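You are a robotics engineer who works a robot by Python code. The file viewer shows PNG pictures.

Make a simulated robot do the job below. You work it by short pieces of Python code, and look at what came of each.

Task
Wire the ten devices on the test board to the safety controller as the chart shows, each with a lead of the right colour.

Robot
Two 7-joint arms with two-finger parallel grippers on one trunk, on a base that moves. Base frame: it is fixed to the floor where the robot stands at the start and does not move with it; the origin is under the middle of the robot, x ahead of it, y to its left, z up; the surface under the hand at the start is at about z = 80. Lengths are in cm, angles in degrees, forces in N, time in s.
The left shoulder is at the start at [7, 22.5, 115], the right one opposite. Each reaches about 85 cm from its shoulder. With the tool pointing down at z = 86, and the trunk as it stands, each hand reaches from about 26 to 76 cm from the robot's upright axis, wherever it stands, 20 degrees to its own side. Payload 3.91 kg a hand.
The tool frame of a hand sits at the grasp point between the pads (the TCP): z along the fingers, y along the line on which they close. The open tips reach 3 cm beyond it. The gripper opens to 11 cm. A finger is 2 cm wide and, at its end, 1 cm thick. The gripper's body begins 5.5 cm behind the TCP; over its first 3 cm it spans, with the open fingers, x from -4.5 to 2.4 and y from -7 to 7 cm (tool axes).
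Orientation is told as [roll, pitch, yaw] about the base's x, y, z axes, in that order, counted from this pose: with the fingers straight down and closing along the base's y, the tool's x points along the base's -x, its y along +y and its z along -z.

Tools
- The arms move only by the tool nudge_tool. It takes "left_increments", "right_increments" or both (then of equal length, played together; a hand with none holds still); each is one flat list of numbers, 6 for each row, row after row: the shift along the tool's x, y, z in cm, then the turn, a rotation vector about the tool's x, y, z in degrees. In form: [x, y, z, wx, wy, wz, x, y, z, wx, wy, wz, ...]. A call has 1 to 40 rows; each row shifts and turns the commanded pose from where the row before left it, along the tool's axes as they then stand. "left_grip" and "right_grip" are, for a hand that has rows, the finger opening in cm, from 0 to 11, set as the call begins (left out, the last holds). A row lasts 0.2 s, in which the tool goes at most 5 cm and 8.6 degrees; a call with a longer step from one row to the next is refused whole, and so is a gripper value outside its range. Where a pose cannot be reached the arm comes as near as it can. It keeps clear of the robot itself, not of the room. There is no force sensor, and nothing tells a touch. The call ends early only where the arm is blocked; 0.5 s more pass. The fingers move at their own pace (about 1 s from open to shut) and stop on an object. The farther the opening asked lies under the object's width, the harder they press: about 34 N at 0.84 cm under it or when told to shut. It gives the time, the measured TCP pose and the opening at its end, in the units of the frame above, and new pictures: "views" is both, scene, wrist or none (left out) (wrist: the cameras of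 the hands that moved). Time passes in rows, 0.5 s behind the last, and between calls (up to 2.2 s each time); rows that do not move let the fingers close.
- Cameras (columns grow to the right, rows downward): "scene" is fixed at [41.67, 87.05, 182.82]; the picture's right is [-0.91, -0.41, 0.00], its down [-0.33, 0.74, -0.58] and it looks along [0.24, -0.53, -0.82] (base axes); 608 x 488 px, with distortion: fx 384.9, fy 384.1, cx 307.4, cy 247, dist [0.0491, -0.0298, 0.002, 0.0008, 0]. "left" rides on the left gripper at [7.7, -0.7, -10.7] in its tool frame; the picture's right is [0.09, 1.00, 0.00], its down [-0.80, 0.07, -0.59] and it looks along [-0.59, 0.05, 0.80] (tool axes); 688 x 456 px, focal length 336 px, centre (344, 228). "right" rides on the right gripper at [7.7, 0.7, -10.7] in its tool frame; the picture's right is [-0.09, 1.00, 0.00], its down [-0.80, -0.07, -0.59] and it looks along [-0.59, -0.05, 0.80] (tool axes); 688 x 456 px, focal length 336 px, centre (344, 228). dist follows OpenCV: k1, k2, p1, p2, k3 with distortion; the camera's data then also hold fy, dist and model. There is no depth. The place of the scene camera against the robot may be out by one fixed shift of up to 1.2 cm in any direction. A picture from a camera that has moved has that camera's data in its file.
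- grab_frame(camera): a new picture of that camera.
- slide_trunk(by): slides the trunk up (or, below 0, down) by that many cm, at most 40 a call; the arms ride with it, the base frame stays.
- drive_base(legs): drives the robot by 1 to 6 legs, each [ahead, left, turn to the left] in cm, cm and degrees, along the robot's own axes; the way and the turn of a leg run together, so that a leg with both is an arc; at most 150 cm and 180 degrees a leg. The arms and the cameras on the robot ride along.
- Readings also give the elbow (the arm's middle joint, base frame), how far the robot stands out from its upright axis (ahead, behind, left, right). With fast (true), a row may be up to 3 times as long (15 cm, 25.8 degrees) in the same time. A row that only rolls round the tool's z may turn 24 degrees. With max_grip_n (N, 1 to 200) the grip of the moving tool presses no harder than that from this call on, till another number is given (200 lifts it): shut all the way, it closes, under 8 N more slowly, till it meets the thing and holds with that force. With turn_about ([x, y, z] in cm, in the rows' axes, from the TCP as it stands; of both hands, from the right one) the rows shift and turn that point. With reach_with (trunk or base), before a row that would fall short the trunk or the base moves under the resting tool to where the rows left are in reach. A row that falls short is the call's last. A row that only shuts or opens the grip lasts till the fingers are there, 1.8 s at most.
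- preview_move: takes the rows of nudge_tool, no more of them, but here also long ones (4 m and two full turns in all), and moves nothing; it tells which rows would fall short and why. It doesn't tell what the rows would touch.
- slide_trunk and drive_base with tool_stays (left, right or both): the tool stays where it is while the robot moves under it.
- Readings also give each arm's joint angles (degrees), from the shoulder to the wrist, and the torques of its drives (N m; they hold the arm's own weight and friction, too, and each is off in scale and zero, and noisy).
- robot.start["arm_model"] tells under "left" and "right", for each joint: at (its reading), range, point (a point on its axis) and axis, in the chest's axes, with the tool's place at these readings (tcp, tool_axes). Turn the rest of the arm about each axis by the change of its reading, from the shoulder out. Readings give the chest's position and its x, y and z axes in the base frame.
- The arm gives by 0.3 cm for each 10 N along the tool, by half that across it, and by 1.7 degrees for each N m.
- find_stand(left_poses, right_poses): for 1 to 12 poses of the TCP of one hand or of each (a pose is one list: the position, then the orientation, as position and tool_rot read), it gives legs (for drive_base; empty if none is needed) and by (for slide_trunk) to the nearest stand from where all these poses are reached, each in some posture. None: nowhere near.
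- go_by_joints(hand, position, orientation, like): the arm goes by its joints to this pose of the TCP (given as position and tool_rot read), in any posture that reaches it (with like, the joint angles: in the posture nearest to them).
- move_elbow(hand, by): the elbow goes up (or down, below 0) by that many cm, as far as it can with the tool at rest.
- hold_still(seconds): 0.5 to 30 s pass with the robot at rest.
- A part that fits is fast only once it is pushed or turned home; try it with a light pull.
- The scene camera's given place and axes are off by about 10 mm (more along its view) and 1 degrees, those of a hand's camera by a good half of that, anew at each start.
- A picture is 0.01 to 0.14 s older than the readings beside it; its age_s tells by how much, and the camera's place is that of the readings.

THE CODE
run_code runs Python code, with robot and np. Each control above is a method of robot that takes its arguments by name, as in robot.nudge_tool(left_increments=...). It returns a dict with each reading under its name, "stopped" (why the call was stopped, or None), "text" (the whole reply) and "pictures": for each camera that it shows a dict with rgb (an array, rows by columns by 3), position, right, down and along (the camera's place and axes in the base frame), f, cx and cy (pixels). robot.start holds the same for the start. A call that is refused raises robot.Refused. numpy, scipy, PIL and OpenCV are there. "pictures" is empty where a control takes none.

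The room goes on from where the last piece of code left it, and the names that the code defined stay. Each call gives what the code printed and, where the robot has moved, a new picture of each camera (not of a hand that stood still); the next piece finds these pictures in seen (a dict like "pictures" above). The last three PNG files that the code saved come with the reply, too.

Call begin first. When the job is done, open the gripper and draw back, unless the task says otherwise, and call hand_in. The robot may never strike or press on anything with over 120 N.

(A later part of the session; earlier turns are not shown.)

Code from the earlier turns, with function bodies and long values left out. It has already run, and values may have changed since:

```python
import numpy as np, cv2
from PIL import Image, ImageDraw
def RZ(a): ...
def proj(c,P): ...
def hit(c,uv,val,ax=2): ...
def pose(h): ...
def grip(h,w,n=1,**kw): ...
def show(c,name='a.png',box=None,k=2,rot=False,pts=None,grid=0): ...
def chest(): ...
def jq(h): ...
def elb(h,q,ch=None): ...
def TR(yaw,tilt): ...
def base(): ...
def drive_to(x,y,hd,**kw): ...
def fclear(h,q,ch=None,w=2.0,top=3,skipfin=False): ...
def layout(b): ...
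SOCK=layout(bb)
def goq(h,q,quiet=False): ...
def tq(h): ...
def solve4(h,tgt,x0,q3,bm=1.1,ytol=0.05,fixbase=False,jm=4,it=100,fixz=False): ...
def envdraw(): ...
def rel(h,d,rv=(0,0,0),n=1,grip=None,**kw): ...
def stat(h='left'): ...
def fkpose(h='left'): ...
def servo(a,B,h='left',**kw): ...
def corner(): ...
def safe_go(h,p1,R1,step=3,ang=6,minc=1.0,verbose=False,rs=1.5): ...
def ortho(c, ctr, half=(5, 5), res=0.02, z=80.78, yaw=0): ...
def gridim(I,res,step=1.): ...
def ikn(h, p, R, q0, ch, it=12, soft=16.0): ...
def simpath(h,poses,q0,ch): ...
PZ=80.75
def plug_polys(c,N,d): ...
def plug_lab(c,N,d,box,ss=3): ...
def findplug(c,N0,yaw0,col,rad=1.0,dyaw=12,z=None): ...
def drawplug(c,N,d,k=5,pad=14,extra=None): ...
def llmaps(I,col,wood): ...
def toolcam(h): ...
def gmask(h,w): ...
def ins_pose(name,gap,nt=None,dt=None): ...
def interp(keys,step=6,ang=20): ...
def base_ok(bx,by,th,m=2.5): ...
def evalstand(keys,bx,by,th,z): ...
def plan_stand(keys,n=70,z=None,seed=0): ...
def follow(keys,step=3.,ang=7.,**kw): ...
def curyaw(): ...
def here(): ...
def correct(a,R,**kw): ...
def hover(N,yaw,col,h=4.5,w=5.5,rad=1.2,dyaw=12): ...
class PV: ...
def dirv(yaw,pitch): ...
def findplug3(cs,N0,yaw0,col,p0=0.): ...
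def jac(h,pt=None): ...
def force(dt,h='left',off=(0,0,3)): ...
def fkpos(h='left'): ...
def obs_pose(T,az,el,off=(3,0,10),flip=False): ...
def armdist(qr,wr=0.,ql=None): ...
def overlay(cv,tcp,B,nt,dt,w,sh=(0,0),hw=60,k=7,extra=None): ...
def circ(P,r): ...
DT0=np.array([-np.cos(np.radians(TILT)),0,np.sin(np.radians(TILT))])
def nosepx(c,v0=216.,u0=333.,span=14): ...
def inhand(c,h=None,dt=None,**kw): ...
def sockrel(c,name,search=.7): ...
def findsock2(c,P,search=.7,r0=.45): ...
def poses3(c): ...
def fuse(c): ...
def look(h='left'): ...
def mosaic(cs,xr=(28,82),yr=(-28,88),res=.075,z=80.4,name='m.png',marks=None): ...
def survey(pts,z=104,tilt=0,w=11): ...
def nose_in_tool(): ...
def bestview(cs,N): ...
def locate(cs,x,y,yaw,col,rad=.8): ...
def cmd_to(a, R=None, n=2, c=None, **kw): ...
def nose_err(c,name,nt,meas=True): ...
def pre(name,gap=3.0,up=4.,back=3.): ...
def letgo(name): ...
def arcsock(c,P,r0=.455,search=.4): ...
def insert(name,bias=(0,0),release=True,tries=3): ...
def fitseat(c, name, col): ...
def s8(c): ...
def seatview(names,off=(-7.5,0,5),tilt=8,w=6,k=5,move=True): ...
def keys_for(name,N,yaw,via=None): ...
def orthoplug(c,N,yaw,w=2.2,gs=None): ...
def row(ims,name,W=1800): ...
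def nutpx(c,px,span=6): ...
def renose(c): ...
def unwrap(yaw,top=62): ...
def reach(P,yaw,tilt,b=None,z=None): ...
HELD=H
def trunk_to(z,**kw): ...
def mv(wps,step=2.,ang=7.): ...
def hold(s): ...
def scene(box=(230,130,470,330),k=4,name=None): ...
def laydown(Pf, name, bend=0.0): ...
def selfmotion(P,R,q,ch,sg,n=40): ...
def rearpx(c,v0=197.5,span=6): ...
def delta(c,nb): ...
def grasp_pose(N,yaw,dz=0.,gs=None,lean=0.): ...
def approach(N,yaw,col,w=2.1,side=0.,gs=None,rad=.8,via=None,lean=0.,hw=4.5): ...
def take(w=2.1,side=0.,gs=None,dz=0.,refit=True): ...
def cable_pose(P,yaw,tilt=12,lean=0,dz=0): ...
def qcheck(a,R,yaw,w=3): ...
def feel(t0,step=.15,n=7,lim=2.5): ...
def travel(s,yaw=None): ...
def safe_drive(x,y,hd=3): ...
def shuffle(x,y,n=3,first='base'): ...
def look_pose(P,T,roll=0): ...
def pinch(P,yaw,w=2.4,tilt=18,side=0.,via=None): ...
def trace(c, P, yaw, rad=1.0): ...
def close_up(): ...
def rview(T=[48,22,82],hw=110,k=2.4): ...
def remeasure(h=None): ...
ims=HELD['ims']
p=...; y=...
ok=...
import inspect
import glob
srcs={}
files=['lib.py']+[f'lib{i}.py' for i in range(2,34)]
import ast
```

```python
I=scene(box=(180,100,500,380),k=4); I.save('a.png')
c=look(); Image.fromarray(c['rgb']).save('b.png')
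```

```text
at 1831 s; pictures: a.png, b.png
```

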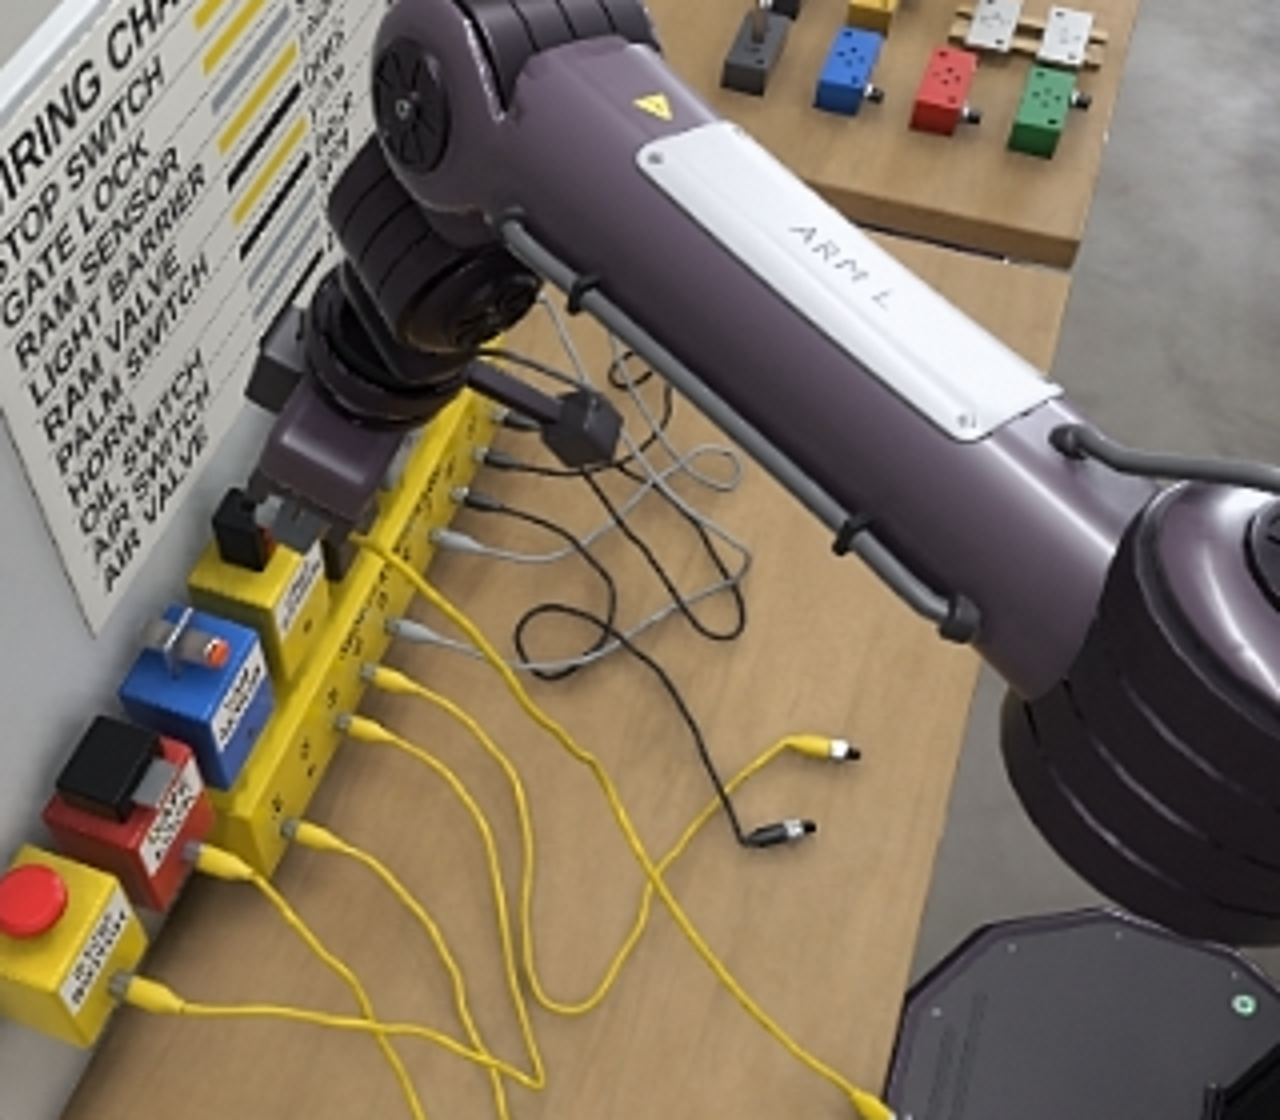

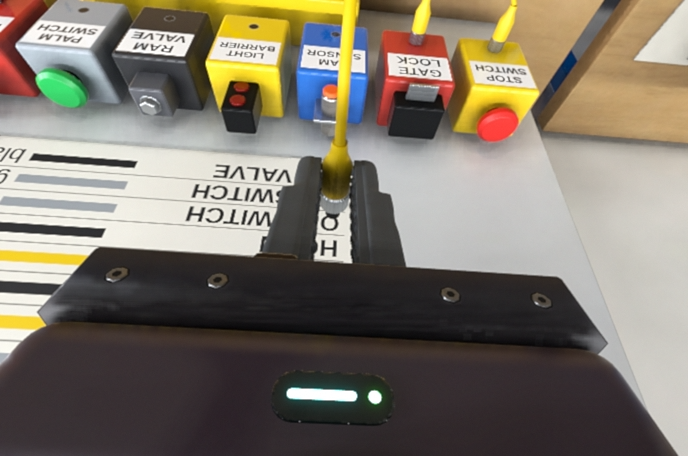

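```python
for P in [(72,49,131),(72,48,135),(70,46,138)]:
    q,e=ikn('left',np.array(P,float),TR(3,22),jq('left'),chest(),it=30);print(P,round(float(e),2),fclear('left',q)[:3])
p,y=here()
print(mv([(np.array([71.5,48,133.]),TR(3,22))],step=2))
hold(1)
scene(box=(230,200,500,440),k=4).save('a.png')
```

```text
(72, 49, 131) 0.0 [(8.4, 'fin', 'board'), (8.4, 'box', 'board'), (10.2, 'body', 'board')]
(72, 48, 135) 0.0 [(8.4, 'fin', 'board'), (8.5, 'box', 'board'), (10.3, 'body', 'board')]
(70, 46, 138) 0.0 [(10.5, 'fin', 'board'), (11.1, 'box', 'board'), (12.6, 'body', 'board')]
True
at 1834 s; pictures: scene, left, a.png
```

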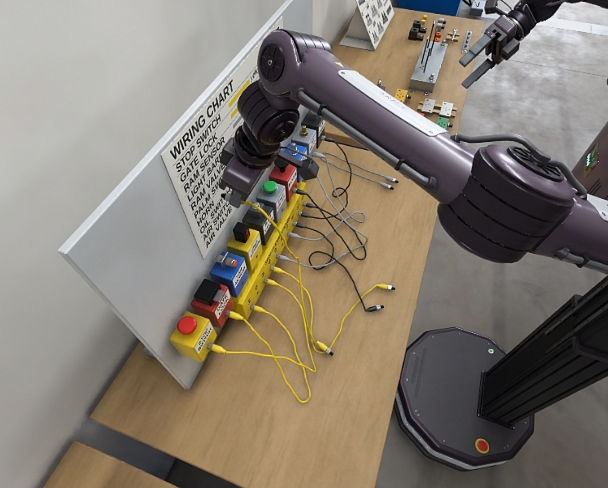

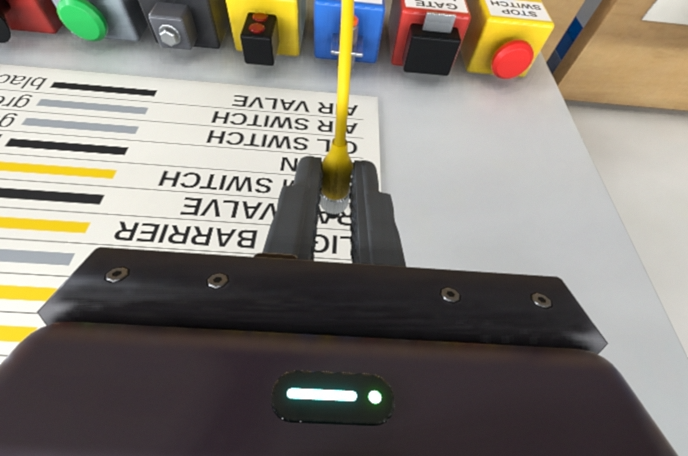

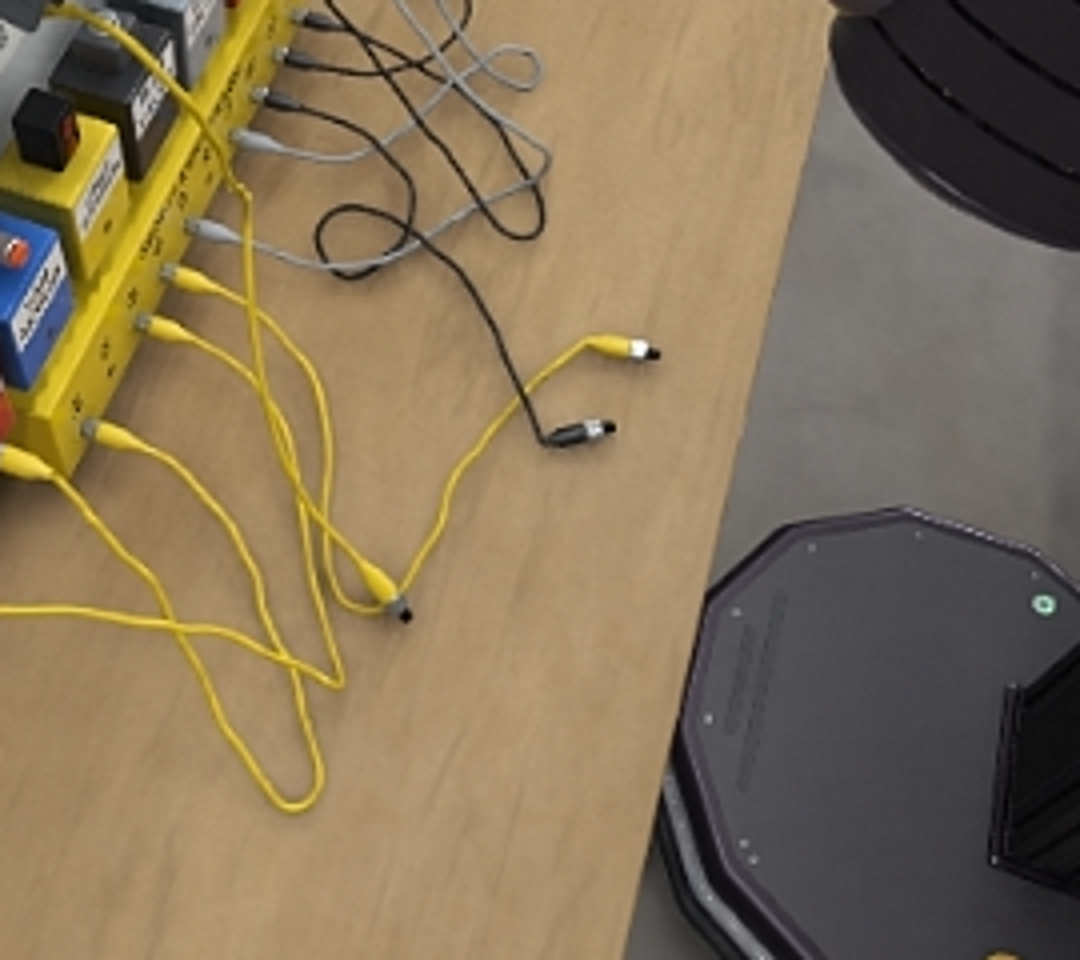

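```python
ims=[]
for P in [(72,47,123),(69,46,114),(62,44,104)]:
    ok=mv([(np.array(P,float),TR(3,22))],step=2.5);print(P,ok,jq('left').round(0),elb('left') if False else '')
    ims.append(scene(box=(230,200,460,420),k=2.6))
    if not ok: break
row(ims,'a.png')
```

```text
(72, 47, 123) True [ 106.   26. -113.   61.  -64.    7.  128.] 
(69, 46, 114) True [  99.   29. -114.   69.  -58.   -0.  133.] 
(62, 44, 104) True [  90.   34. -117.   84.  -48.  -13.  138.]
at 1842 s; pictures: scene, left, a.png
```

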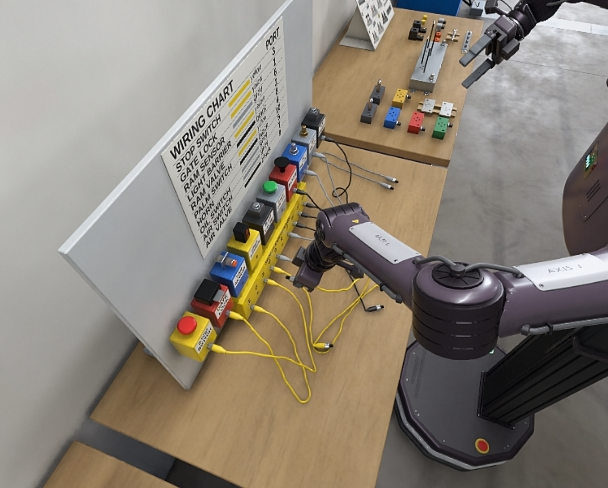

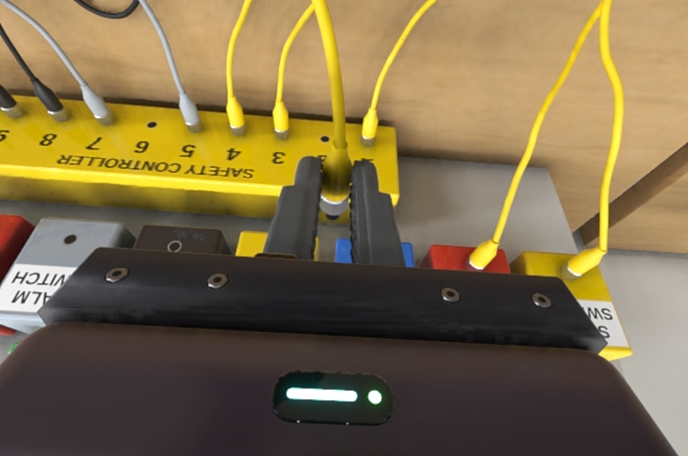

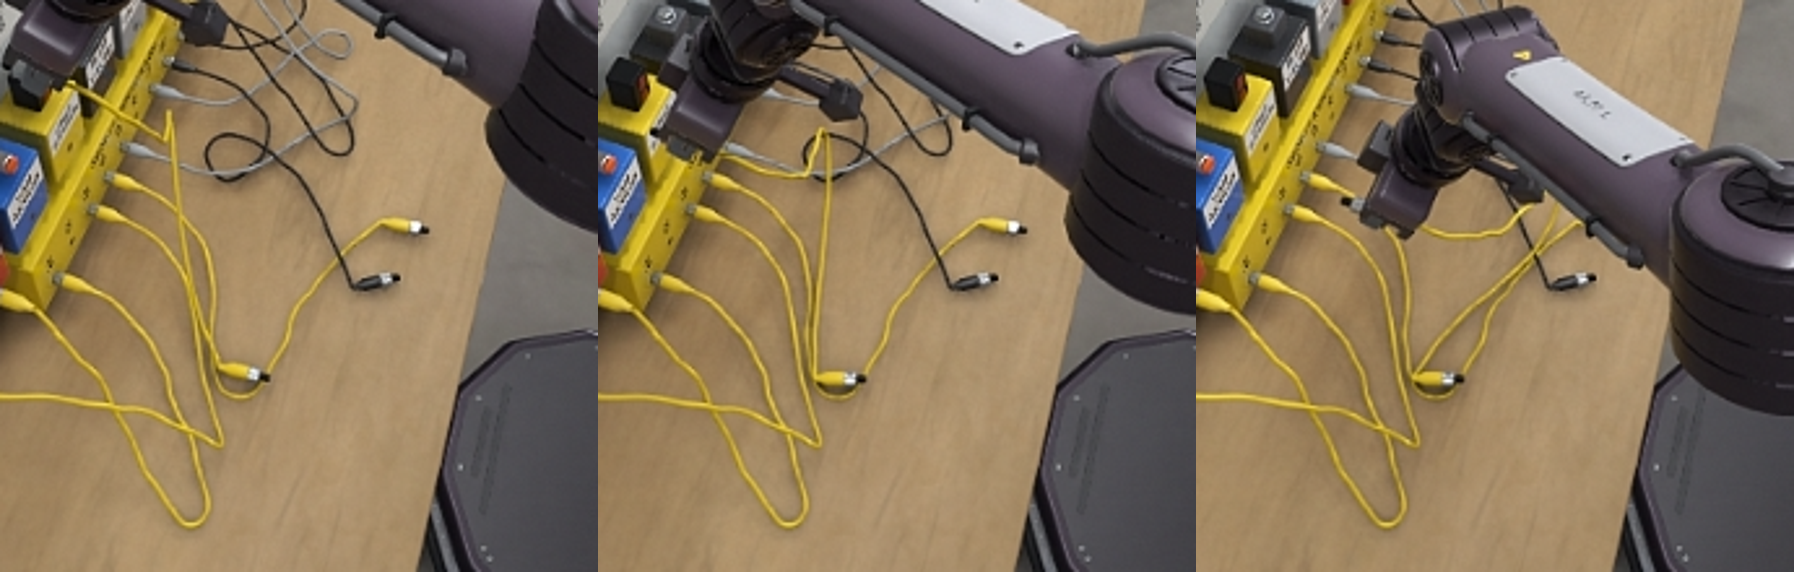

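```python
print(mv([(np.array([63,44,99.]),TR(3,22))],step=2.5))
drive_to(21,18,3,tool_stays='left');print(base(),pose('left')[0],jq('left').round(0),chest()[0])
a,R=ins_pose('P2',3.0,HELD['nt'],DT0);q,e=ikn('left',a,R,jq('left'),chest(),it=30);print(a,q.round(0),e,fclear('left',q)[:4])
scene(box=(230,200,460,420),k=3).save('a.png')
```

```text
True
base [20.89 18.15  3.2 ]
[20.89 18.15  3.2 ] [62.94 43.88 99.12] [  86.   56. -127.  114.  -37.  -34.  136.] [ 21.31  18.3  143.12]
[69.25 42.9  87.31] [  71.   36. -127.   83.  -24.  -25.  132.] 0.007603281981879943 [(4.2, 'fin', 'table'), (5.3, 'fin', 'ctrl'), (5.3, 'box', 'dev')]
at 1847 s; pictures: scene, right, left, a.png
```

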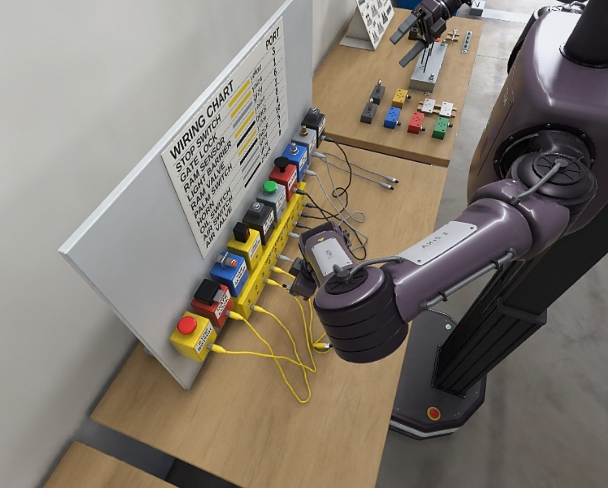

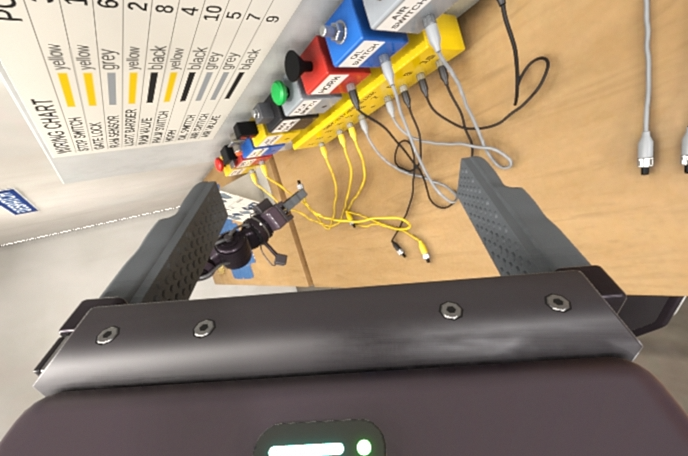

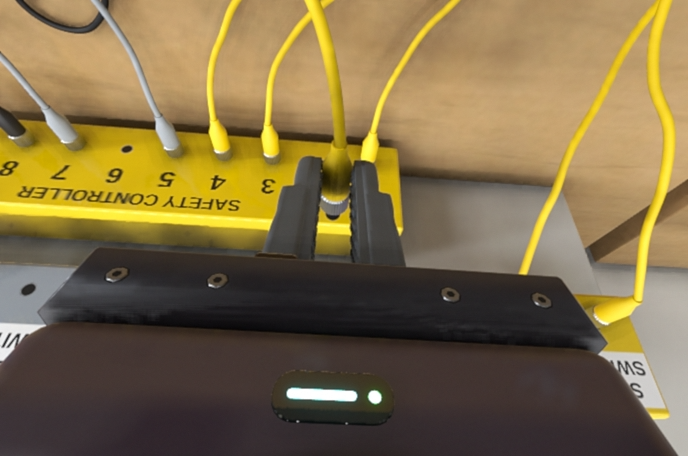

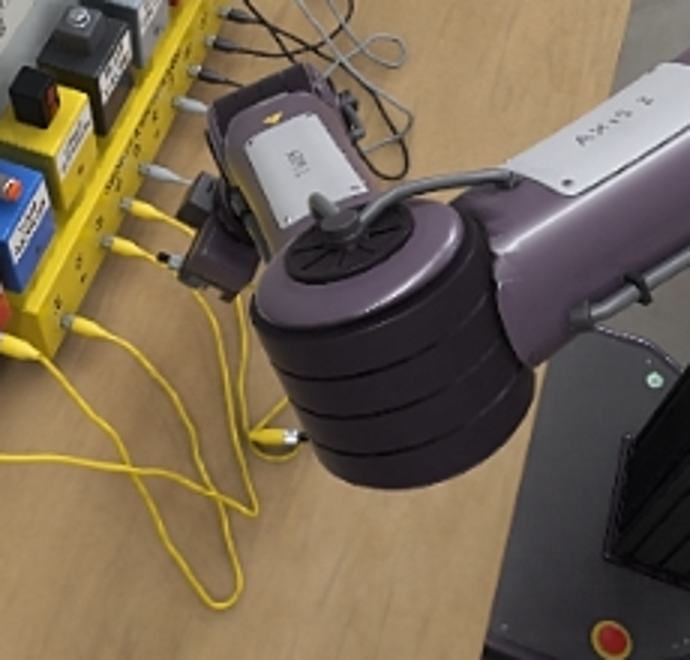

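```python
print(pre('P2'))
c=look();r=renose(c);print(r,HELD['nt']);print(nose_err(c,'P2',HELD['nt']))
show(c,None,box=(255,90,415,260),k=4,pts=proj(c,[SOCK['P2']])).save('a.png')
```

```text
True
(array([-2.96,  0.11,  4.25]), array([331.92, 219.34]), np.float64(1.362357467137706)) [-2.93  0.15  4.32]
(array([ 2.93, -0.  ,  0.02]), True)
at 1850 s; pictures: scene, left, a.png
```

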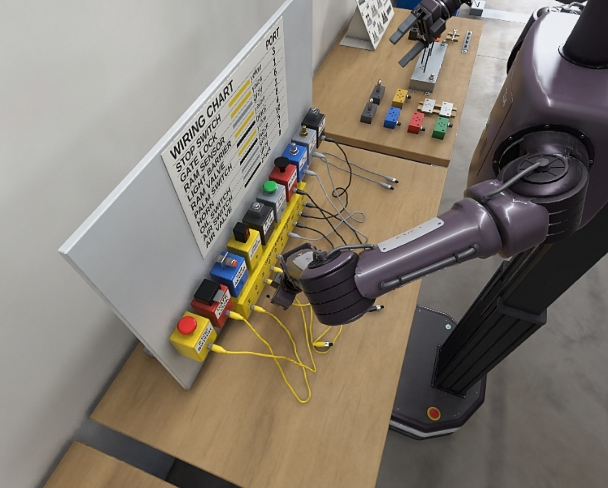

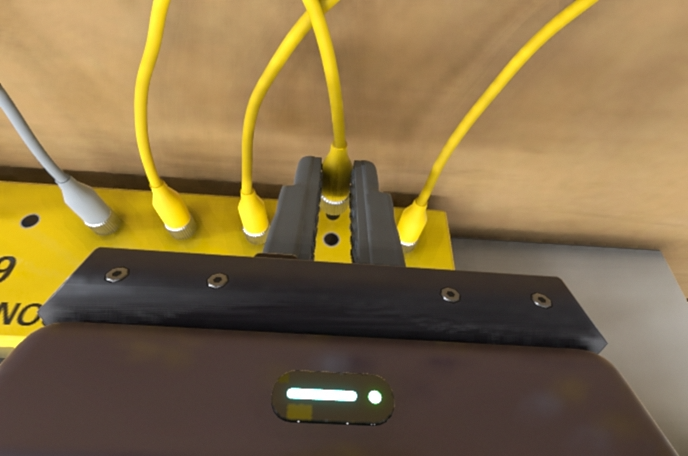

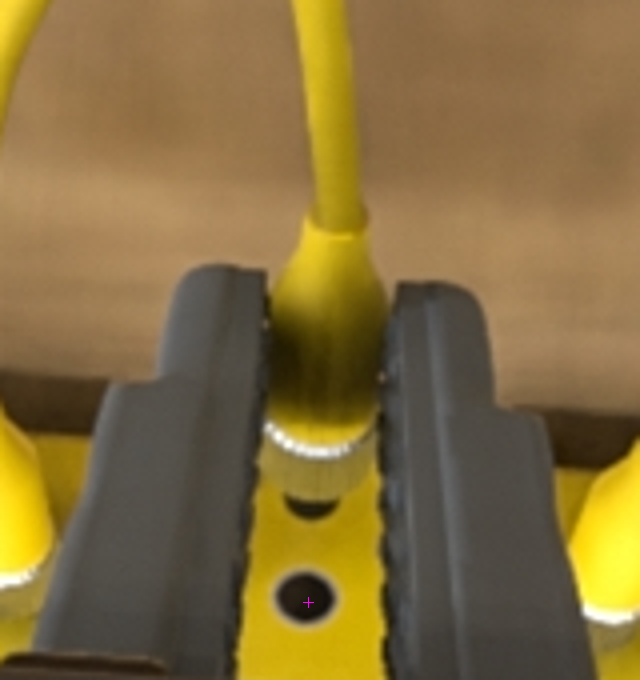

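```python
ok=insert('P2');print(ok);row(HELD['ims'],'a.png')
```

```text
e1 [ 2.93  0.04 -0.06] True pitch 1.4
e2 [1.95 0.02 0.02] True 1.4
e3 [ 0.77 -0.04 -0.03] (np.float64(0.006), 60)
 touch [-3.9 -1.7  2.2] 0.22
 half [-3.7 -1.2  0.9] 0.37
 home [-17.5  -2.7   6.6] 1.07
 slack [-3.4 -0.6  2.5] 1.04
 pull [ 3.1 -1.2 -3.1] 1.01
 press [-16.3  -2.9   6. ] 1.02 rest [ 1.3 -0.4 -2.1] 1.07 OK
True
at 1861 s; pictures: scene, left, a.png
```

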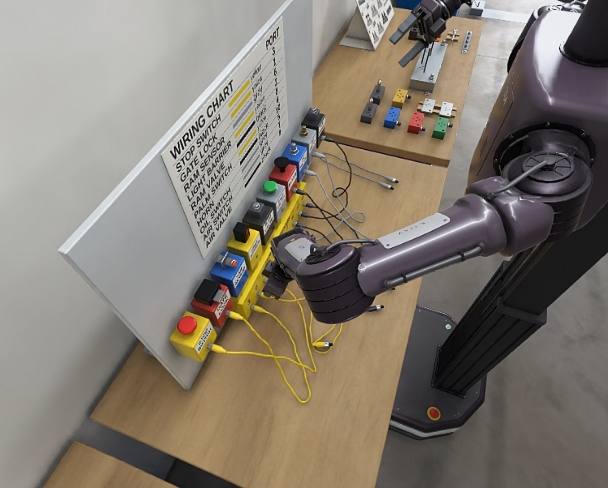

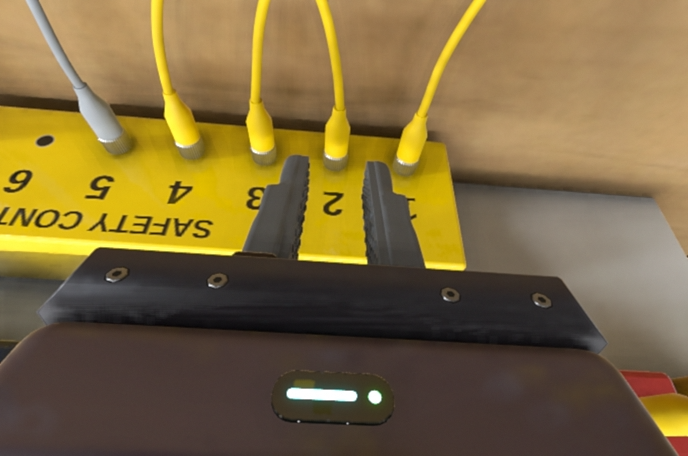

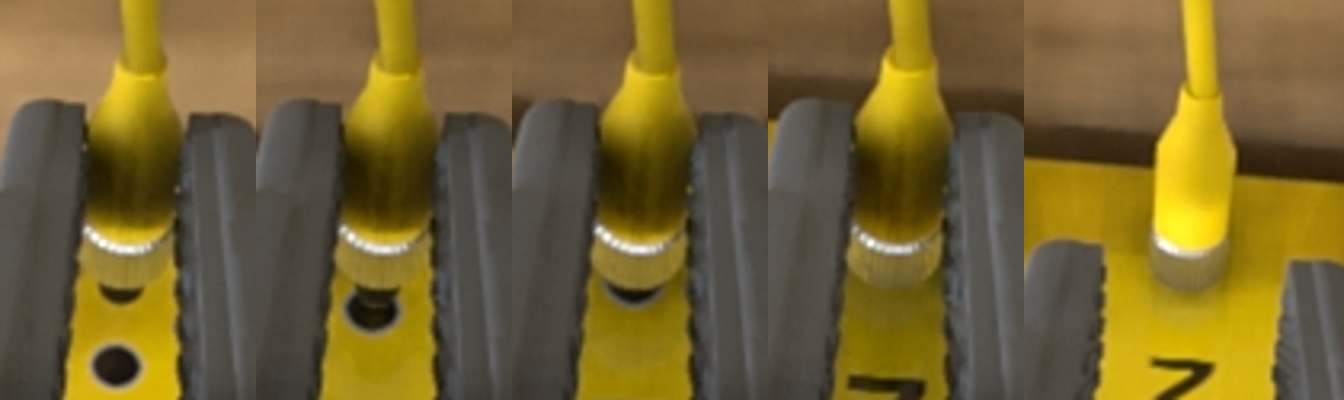

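```python
p,y=here()
print(follow([(p,y),([62,43,102],3)],step=3))
travel([0,6,14,3,143])
pics=survey([(58,50),(56,36),(54,24)],z=103)
mosaic(pics,(30,80),(10,66),.06,'a.png')
print(base(),pose('left')[0],jq('left').round(0))
```

```text
True
base [ 6.04 14.32  3.1 ]
Traceback (most recent call last):
  File "code226", line 5, in <module>
    mosaic(pics,(30,80),(10,66),.06,'a.png')
    ~~~~~~^^^^^^^^^^^^^^^^^^^^^^^^^^^^^^^^^^
ValueError: could not convert string to float: np.str_('a.png')
at 1870 s; pictures: scene, right, left
```

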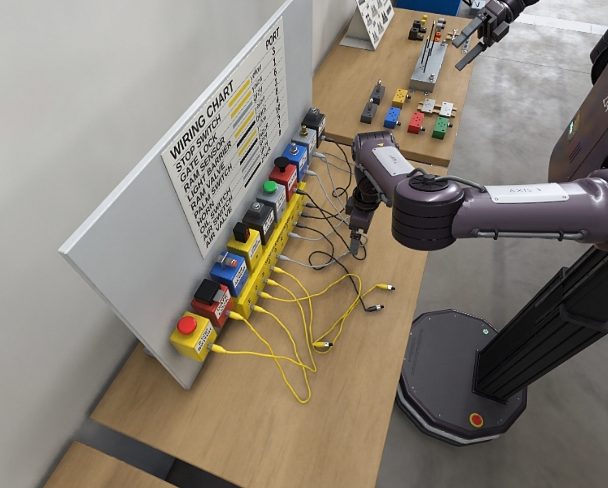

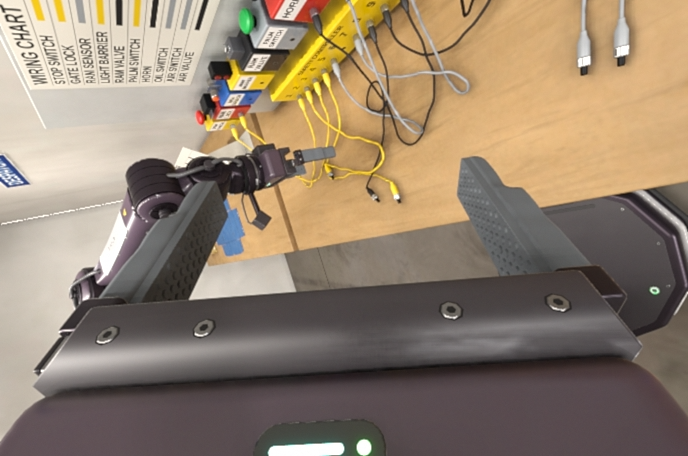

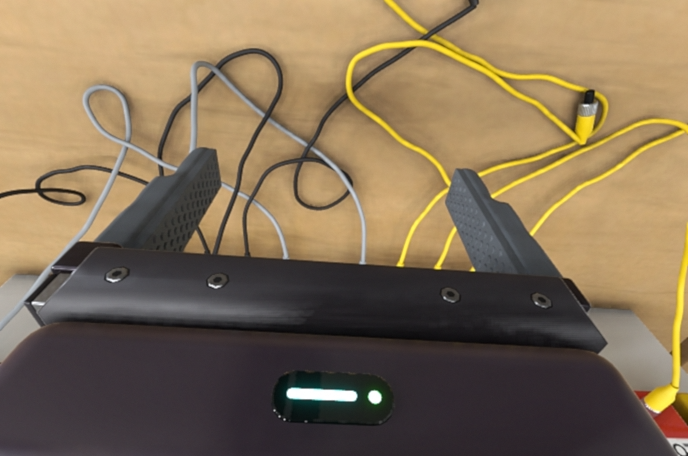

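```python
mosaic(pics,xr=(30,80),yr=(10,66),res=.055,name='a.png')
print(base(),pose('left')[0],jq('left').round(0));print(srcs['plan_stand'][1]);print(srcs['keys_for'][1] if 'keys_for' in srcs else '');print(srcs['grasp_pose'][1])
```

```text
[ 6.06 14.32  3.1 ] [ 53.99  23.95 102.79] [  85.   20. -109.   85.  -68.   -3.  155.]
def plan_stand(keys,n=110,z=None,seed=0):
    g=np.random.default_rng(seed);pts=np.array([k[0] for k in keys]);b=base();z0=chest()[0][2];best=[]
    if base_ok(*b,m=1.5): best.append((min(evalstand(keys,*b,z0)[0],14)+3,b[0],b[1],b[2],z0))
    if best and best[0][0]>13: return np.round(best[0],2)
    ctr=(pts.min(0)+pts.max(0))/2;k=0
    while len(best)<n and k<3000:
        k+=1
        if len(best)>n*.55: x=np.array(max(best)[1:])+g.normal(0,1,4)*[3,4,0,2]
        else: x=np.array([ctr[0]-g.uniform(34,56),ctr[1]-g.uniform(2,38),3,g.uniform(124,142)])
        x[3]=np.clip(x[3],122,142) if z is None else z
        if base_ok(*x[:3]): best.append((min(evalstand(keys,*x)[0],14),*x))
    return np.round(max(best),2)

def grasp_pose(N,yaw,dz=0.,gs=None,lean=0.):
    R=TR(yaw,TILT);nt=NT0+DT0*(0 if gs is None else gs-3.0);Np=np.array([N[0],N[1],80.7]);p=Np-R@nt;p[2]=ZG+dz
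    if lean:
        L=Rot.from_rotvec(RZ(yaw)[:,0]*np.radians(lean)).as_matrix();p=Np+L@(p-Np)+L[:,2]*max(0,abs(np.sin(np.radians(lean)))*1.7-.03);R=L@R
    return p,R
at 1870 s; pictures: a.png
```

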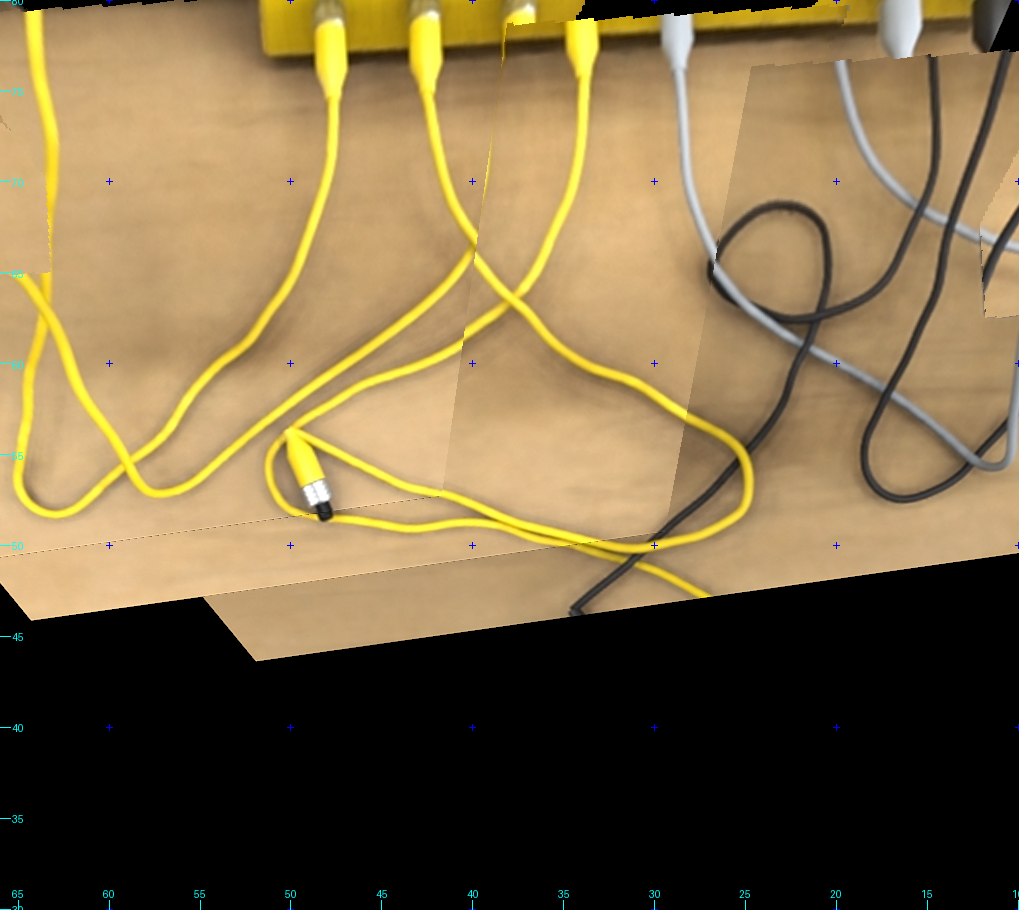

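```python
N,yaw,c=locate(pics,51.4,48.0,-158,'Y')
a,R=grasp_pose(N,yaw);print(a)
ks=keys_for('D4',N,yaw);print(ks)
s=plan_stand(ks[:2],z=143);print(s)
for b in [(6.06,14.3,3),(10,20,3),(12,18,3),(14,16,3),(12,24,3)]:
    print(b,evalstand(ks[:2],*b,143)[0],evalstand(ks,*b,143)[0])
```

```text
Y [51.26 47.93 80.75] -158.0 1.61
[55.03 49.62 83.48]
[(array([ 73.71,  39.94, 101.5 ]), 3), (array([ 65.71,  39.94, 104.5 ]), 3), (array([55.03, 49.62, 95.48]), np.float64(-157.96323183627152)), (array([55.03, 49.62, 83.48]), np.float64(-157.96323183627152))]
[ 14.    28.89  15.93   3.   143.  ]
(6.06, 14.3, 3) 8.01303259551213 -11.36336038387578
(10, 20, 3) 15.109403441189109 7.075187076037329
(12, 18, 3) 18.535930818337043 12.559428701220902
(14, 16, 3) 21.54252782685213 14.335651214887037
(12, 24, 3) 17.38036838118687 13.730464076179516
at 1870 s; pictures: none, as the robot has not moved
```

```python
travel([0,14,18,3,143])
r=approach(N,yaw,'Y',w=2.1,via=[([52,46,100],-80),([54,49,94],yaw)])
print(r, jq('left').round(0))
c=HELD['c'];row(HELD['ims']+[show(c,None,box=(220,40,460,280),k=3)],'a.png')
```

```text
base [13.9  18.07  3.2 ]
plug [51.58 47.7  80.75] -156.1 score 1.29 [(6.9, 'cam', 'dev')]
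(array([51.58, 47.7 , 80.75]), np.float64(-156.0910172061929)) [  70.   32. -125.   57.  -57.   25.  -42.]
at 1882 s; pictures: scene, right, left, a.png
```

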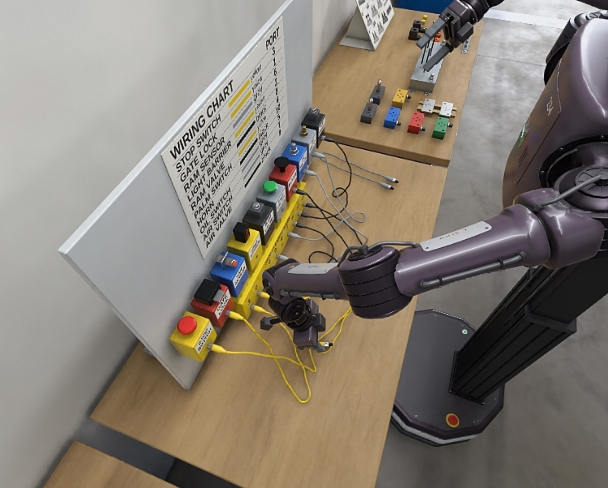

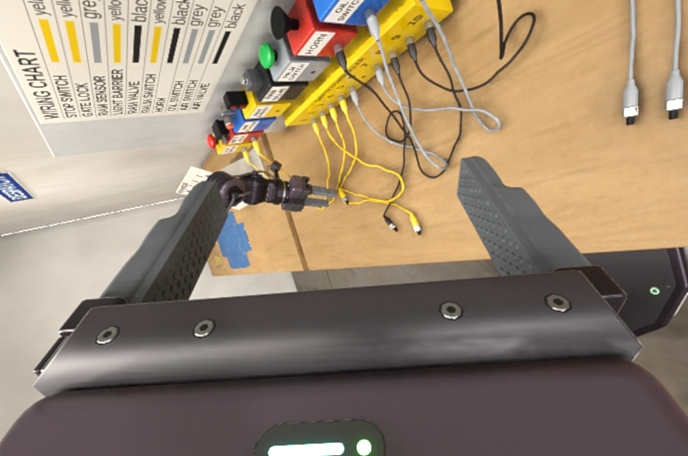

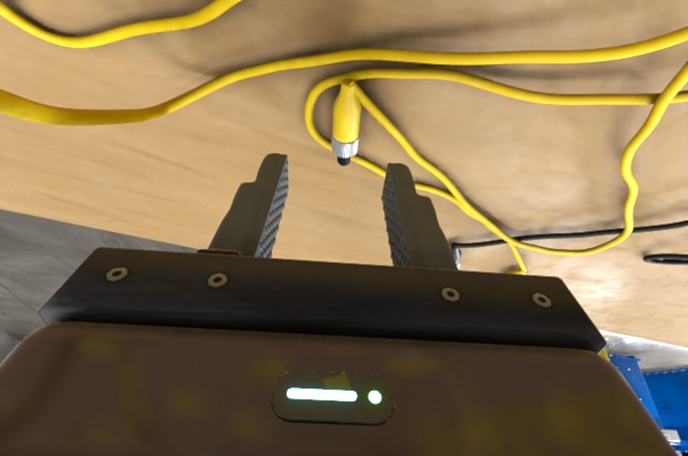

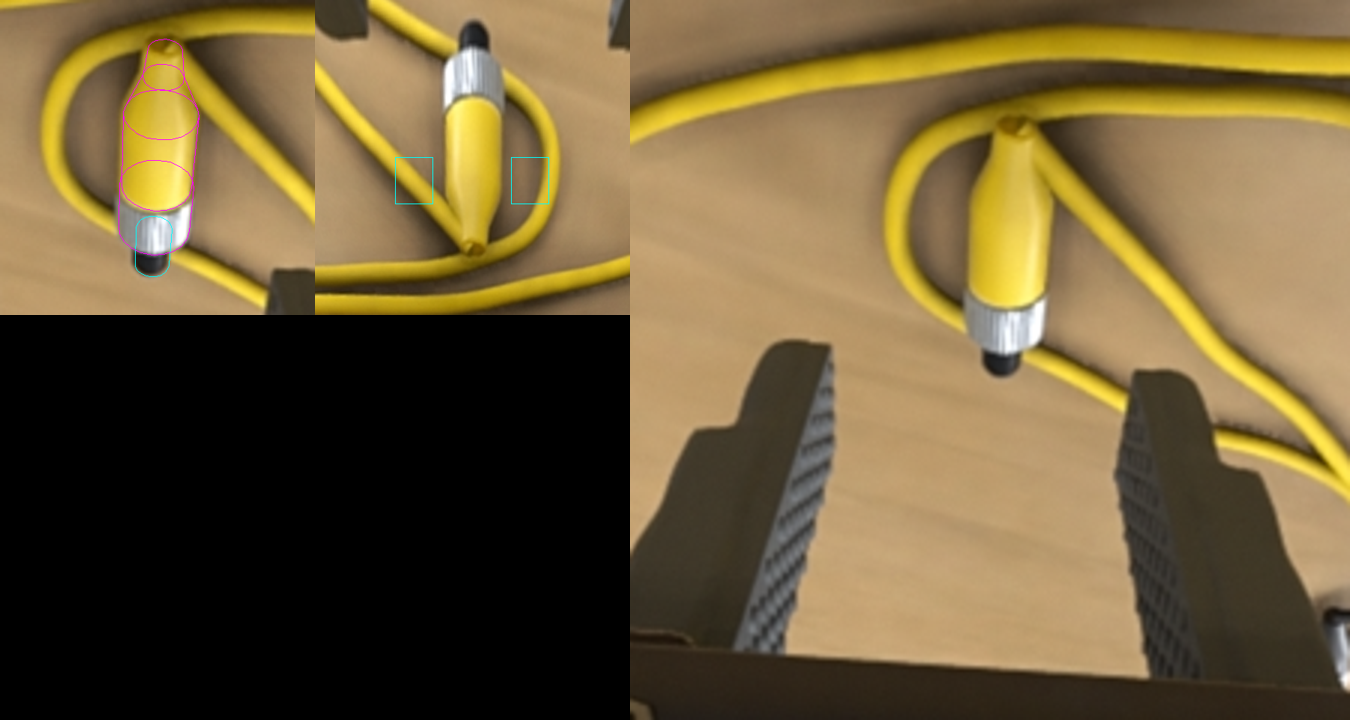

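```python
for k in ['cable_pose','laydown','qcheck','feel','cmd_to']: print(srcs[k][1])
c=HELD['c']
for px in [(375,112),(390,128),(405,146),(420,163)]:
    print(px,hit(c,px,80.25).round(2))
for px in [(360,162),(385,175),(420,187)]:
    print('Y1',px,hit(c,px,80.25).round(2))
```

```text
    low=min((R@[x,y,3.27])[2] for x in(-1,1) for y in(-.9,.9));tip=R@[.6 if tilt>5 else 0,0,3.3]
    return np.array([P[0]-tip[0],P[1]-tip[1],79.98-low+dz]),R
(c, P, yaw, rad=1.0)
(375, 112) [55.31 47.7  80.25]
(390, 128) [54.75 46.38 80.25]
(405, 146) [54.   44.83 80.25]
(420, 163) [53.23 43.13 80.25]
Y1 (360, 162) [51.49 46.53 80.25]
Y1 (385, 175) [51.17 44.45 80.25]
Y1 (420, 187) [51.26 41.63 80.25]
at 1882 s; pictures: none, as the robot has not moved
```

```python
P=np.array([54.3,45.5,80.25]);a,R=cable_pose(P,-114.5,18)
ok,ims=pinch(P,-114.5,w=2.0,tilt=18,via=[(a+[0,0,5],R)]);print(ok);row(ims,'a.png')
```

```text
z 83.38 [-0.   0.6  1.8]
  z 83.26 [-0.1  0.4  1.8]
  z 83.25 [-0.5  0.6  6.6]
pinch dz -0.15
width 0.34 0.29
True
at 1889 s; pictures: scene, left, a.png
```

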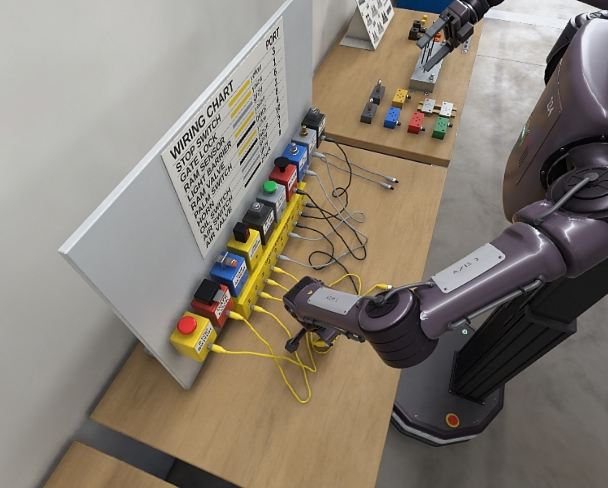

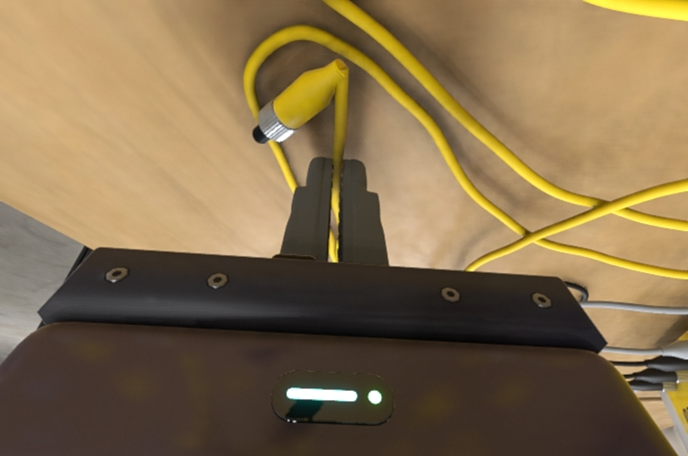

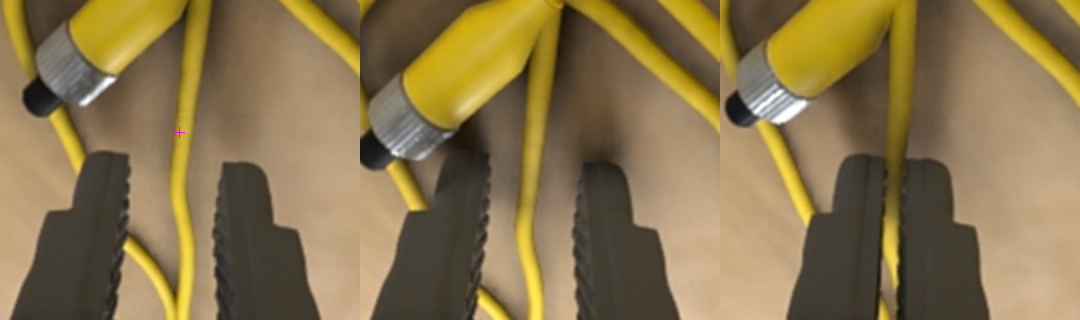

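```python
p,B=pose('left');print(p)
print(mv([(p+[0,0,10],B)],step=1.5));c=look();I=[show(c,None,box=(200,0,480,260),k=2)]
print(mv([(np.array([46,54,93.5]),TR(-50,18))],step=2,ang=7));c=look();I.append(show(c,None,box=(200,0,480,260),k=2))
print(c['w'],jq('left').round(0));I.append(rview(np.array([46,54,86.]),45));row(I,'a.png')
```

```text
[54.52 45.76 84.73]
True
True
0.29 [ 50.  83. -99. 107. -29.  -6.  52.]
at 1895 s; pictures: scene, left, a.png
```

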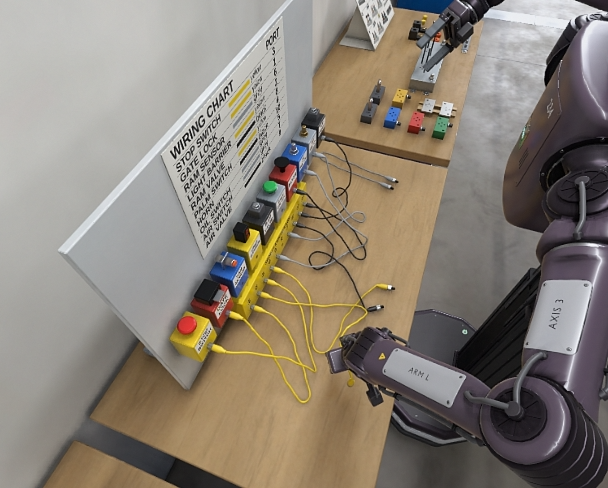

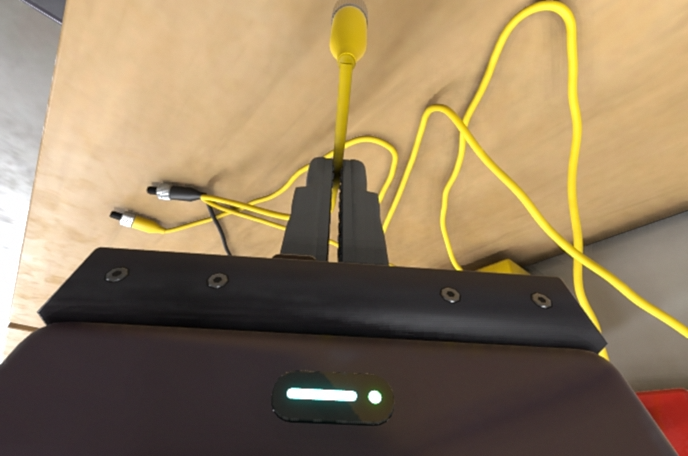

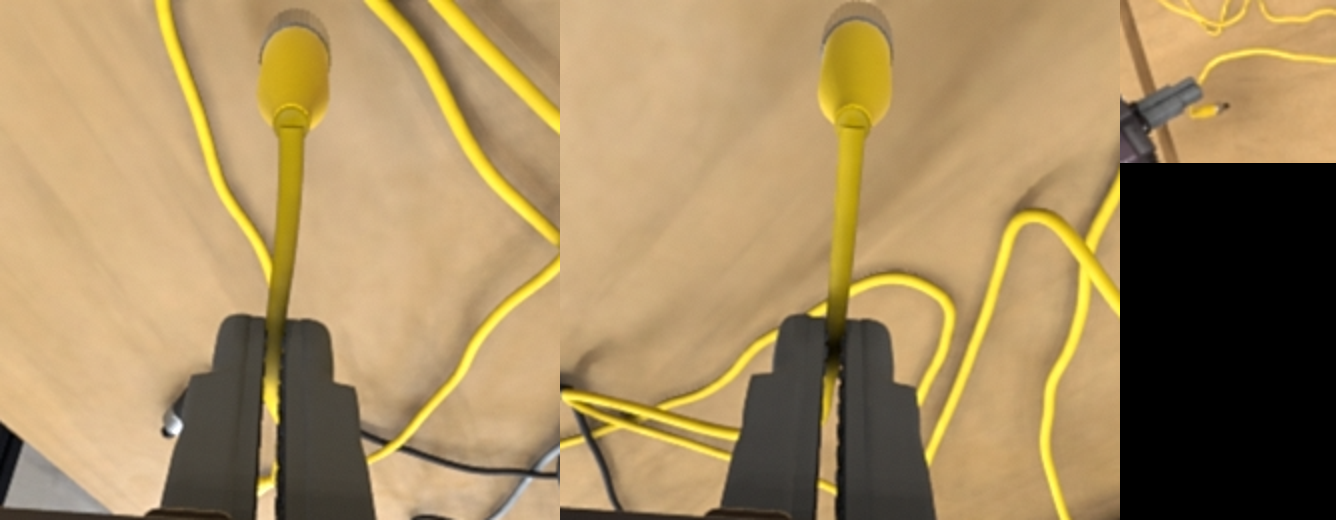

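```python
yw=-28;R=TR(yw,18);d=RZ(yw)[:,0];p0=np.array([45.5,56,93.5])
print(mv([(p0,R)],step=2));hold(1)
I=[]
for f,z in [(0.3,89.5),(2.5,87.5),(5,85),(6.5,84.2)]:
    p=p0+d*f;p[2]=z;ok=mv([(p,R)],step=1);c=look();I.append(show(c,None,box=(240,0,440,220),k=1.8))
    if not ok: break
row(I,'a.png')
```

```text
True
at 1906 s; pictures: scene, left, a.png
```

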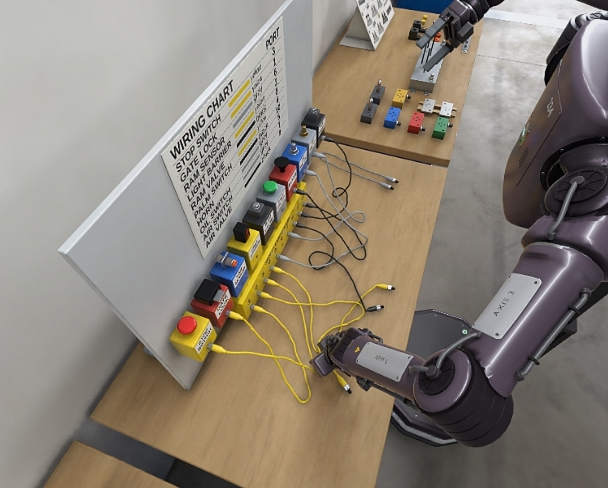

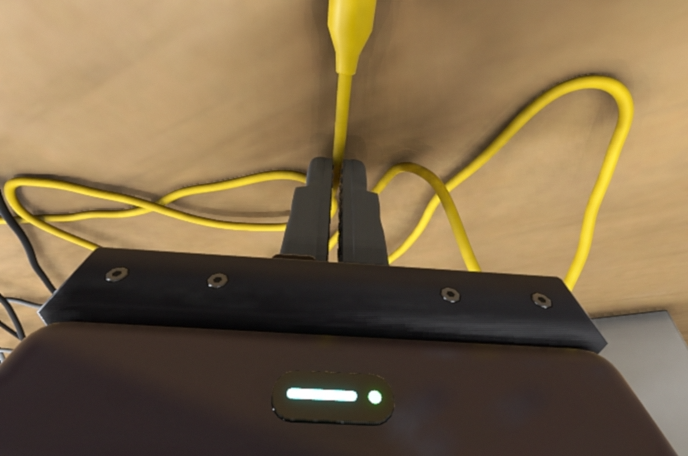

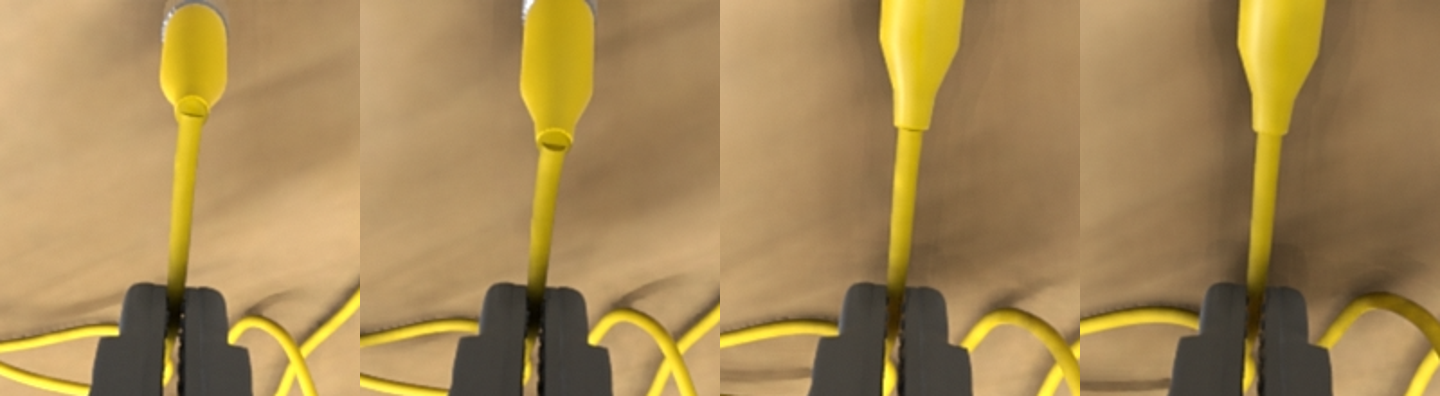

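```python
grip('left',2.5);p,B=pose('left');print(mv([(p+[0,0,6],B),(np.array([46,55,98.]),TR(-28,5))],step=2.5))
hold(1);c=look();pics=[c];mosaic(pics,xr=(32,62),yr=(38,72),res=.05,name='a.png')
```

```text
True
at 1910 s; pictures: scene, left, a.png
```

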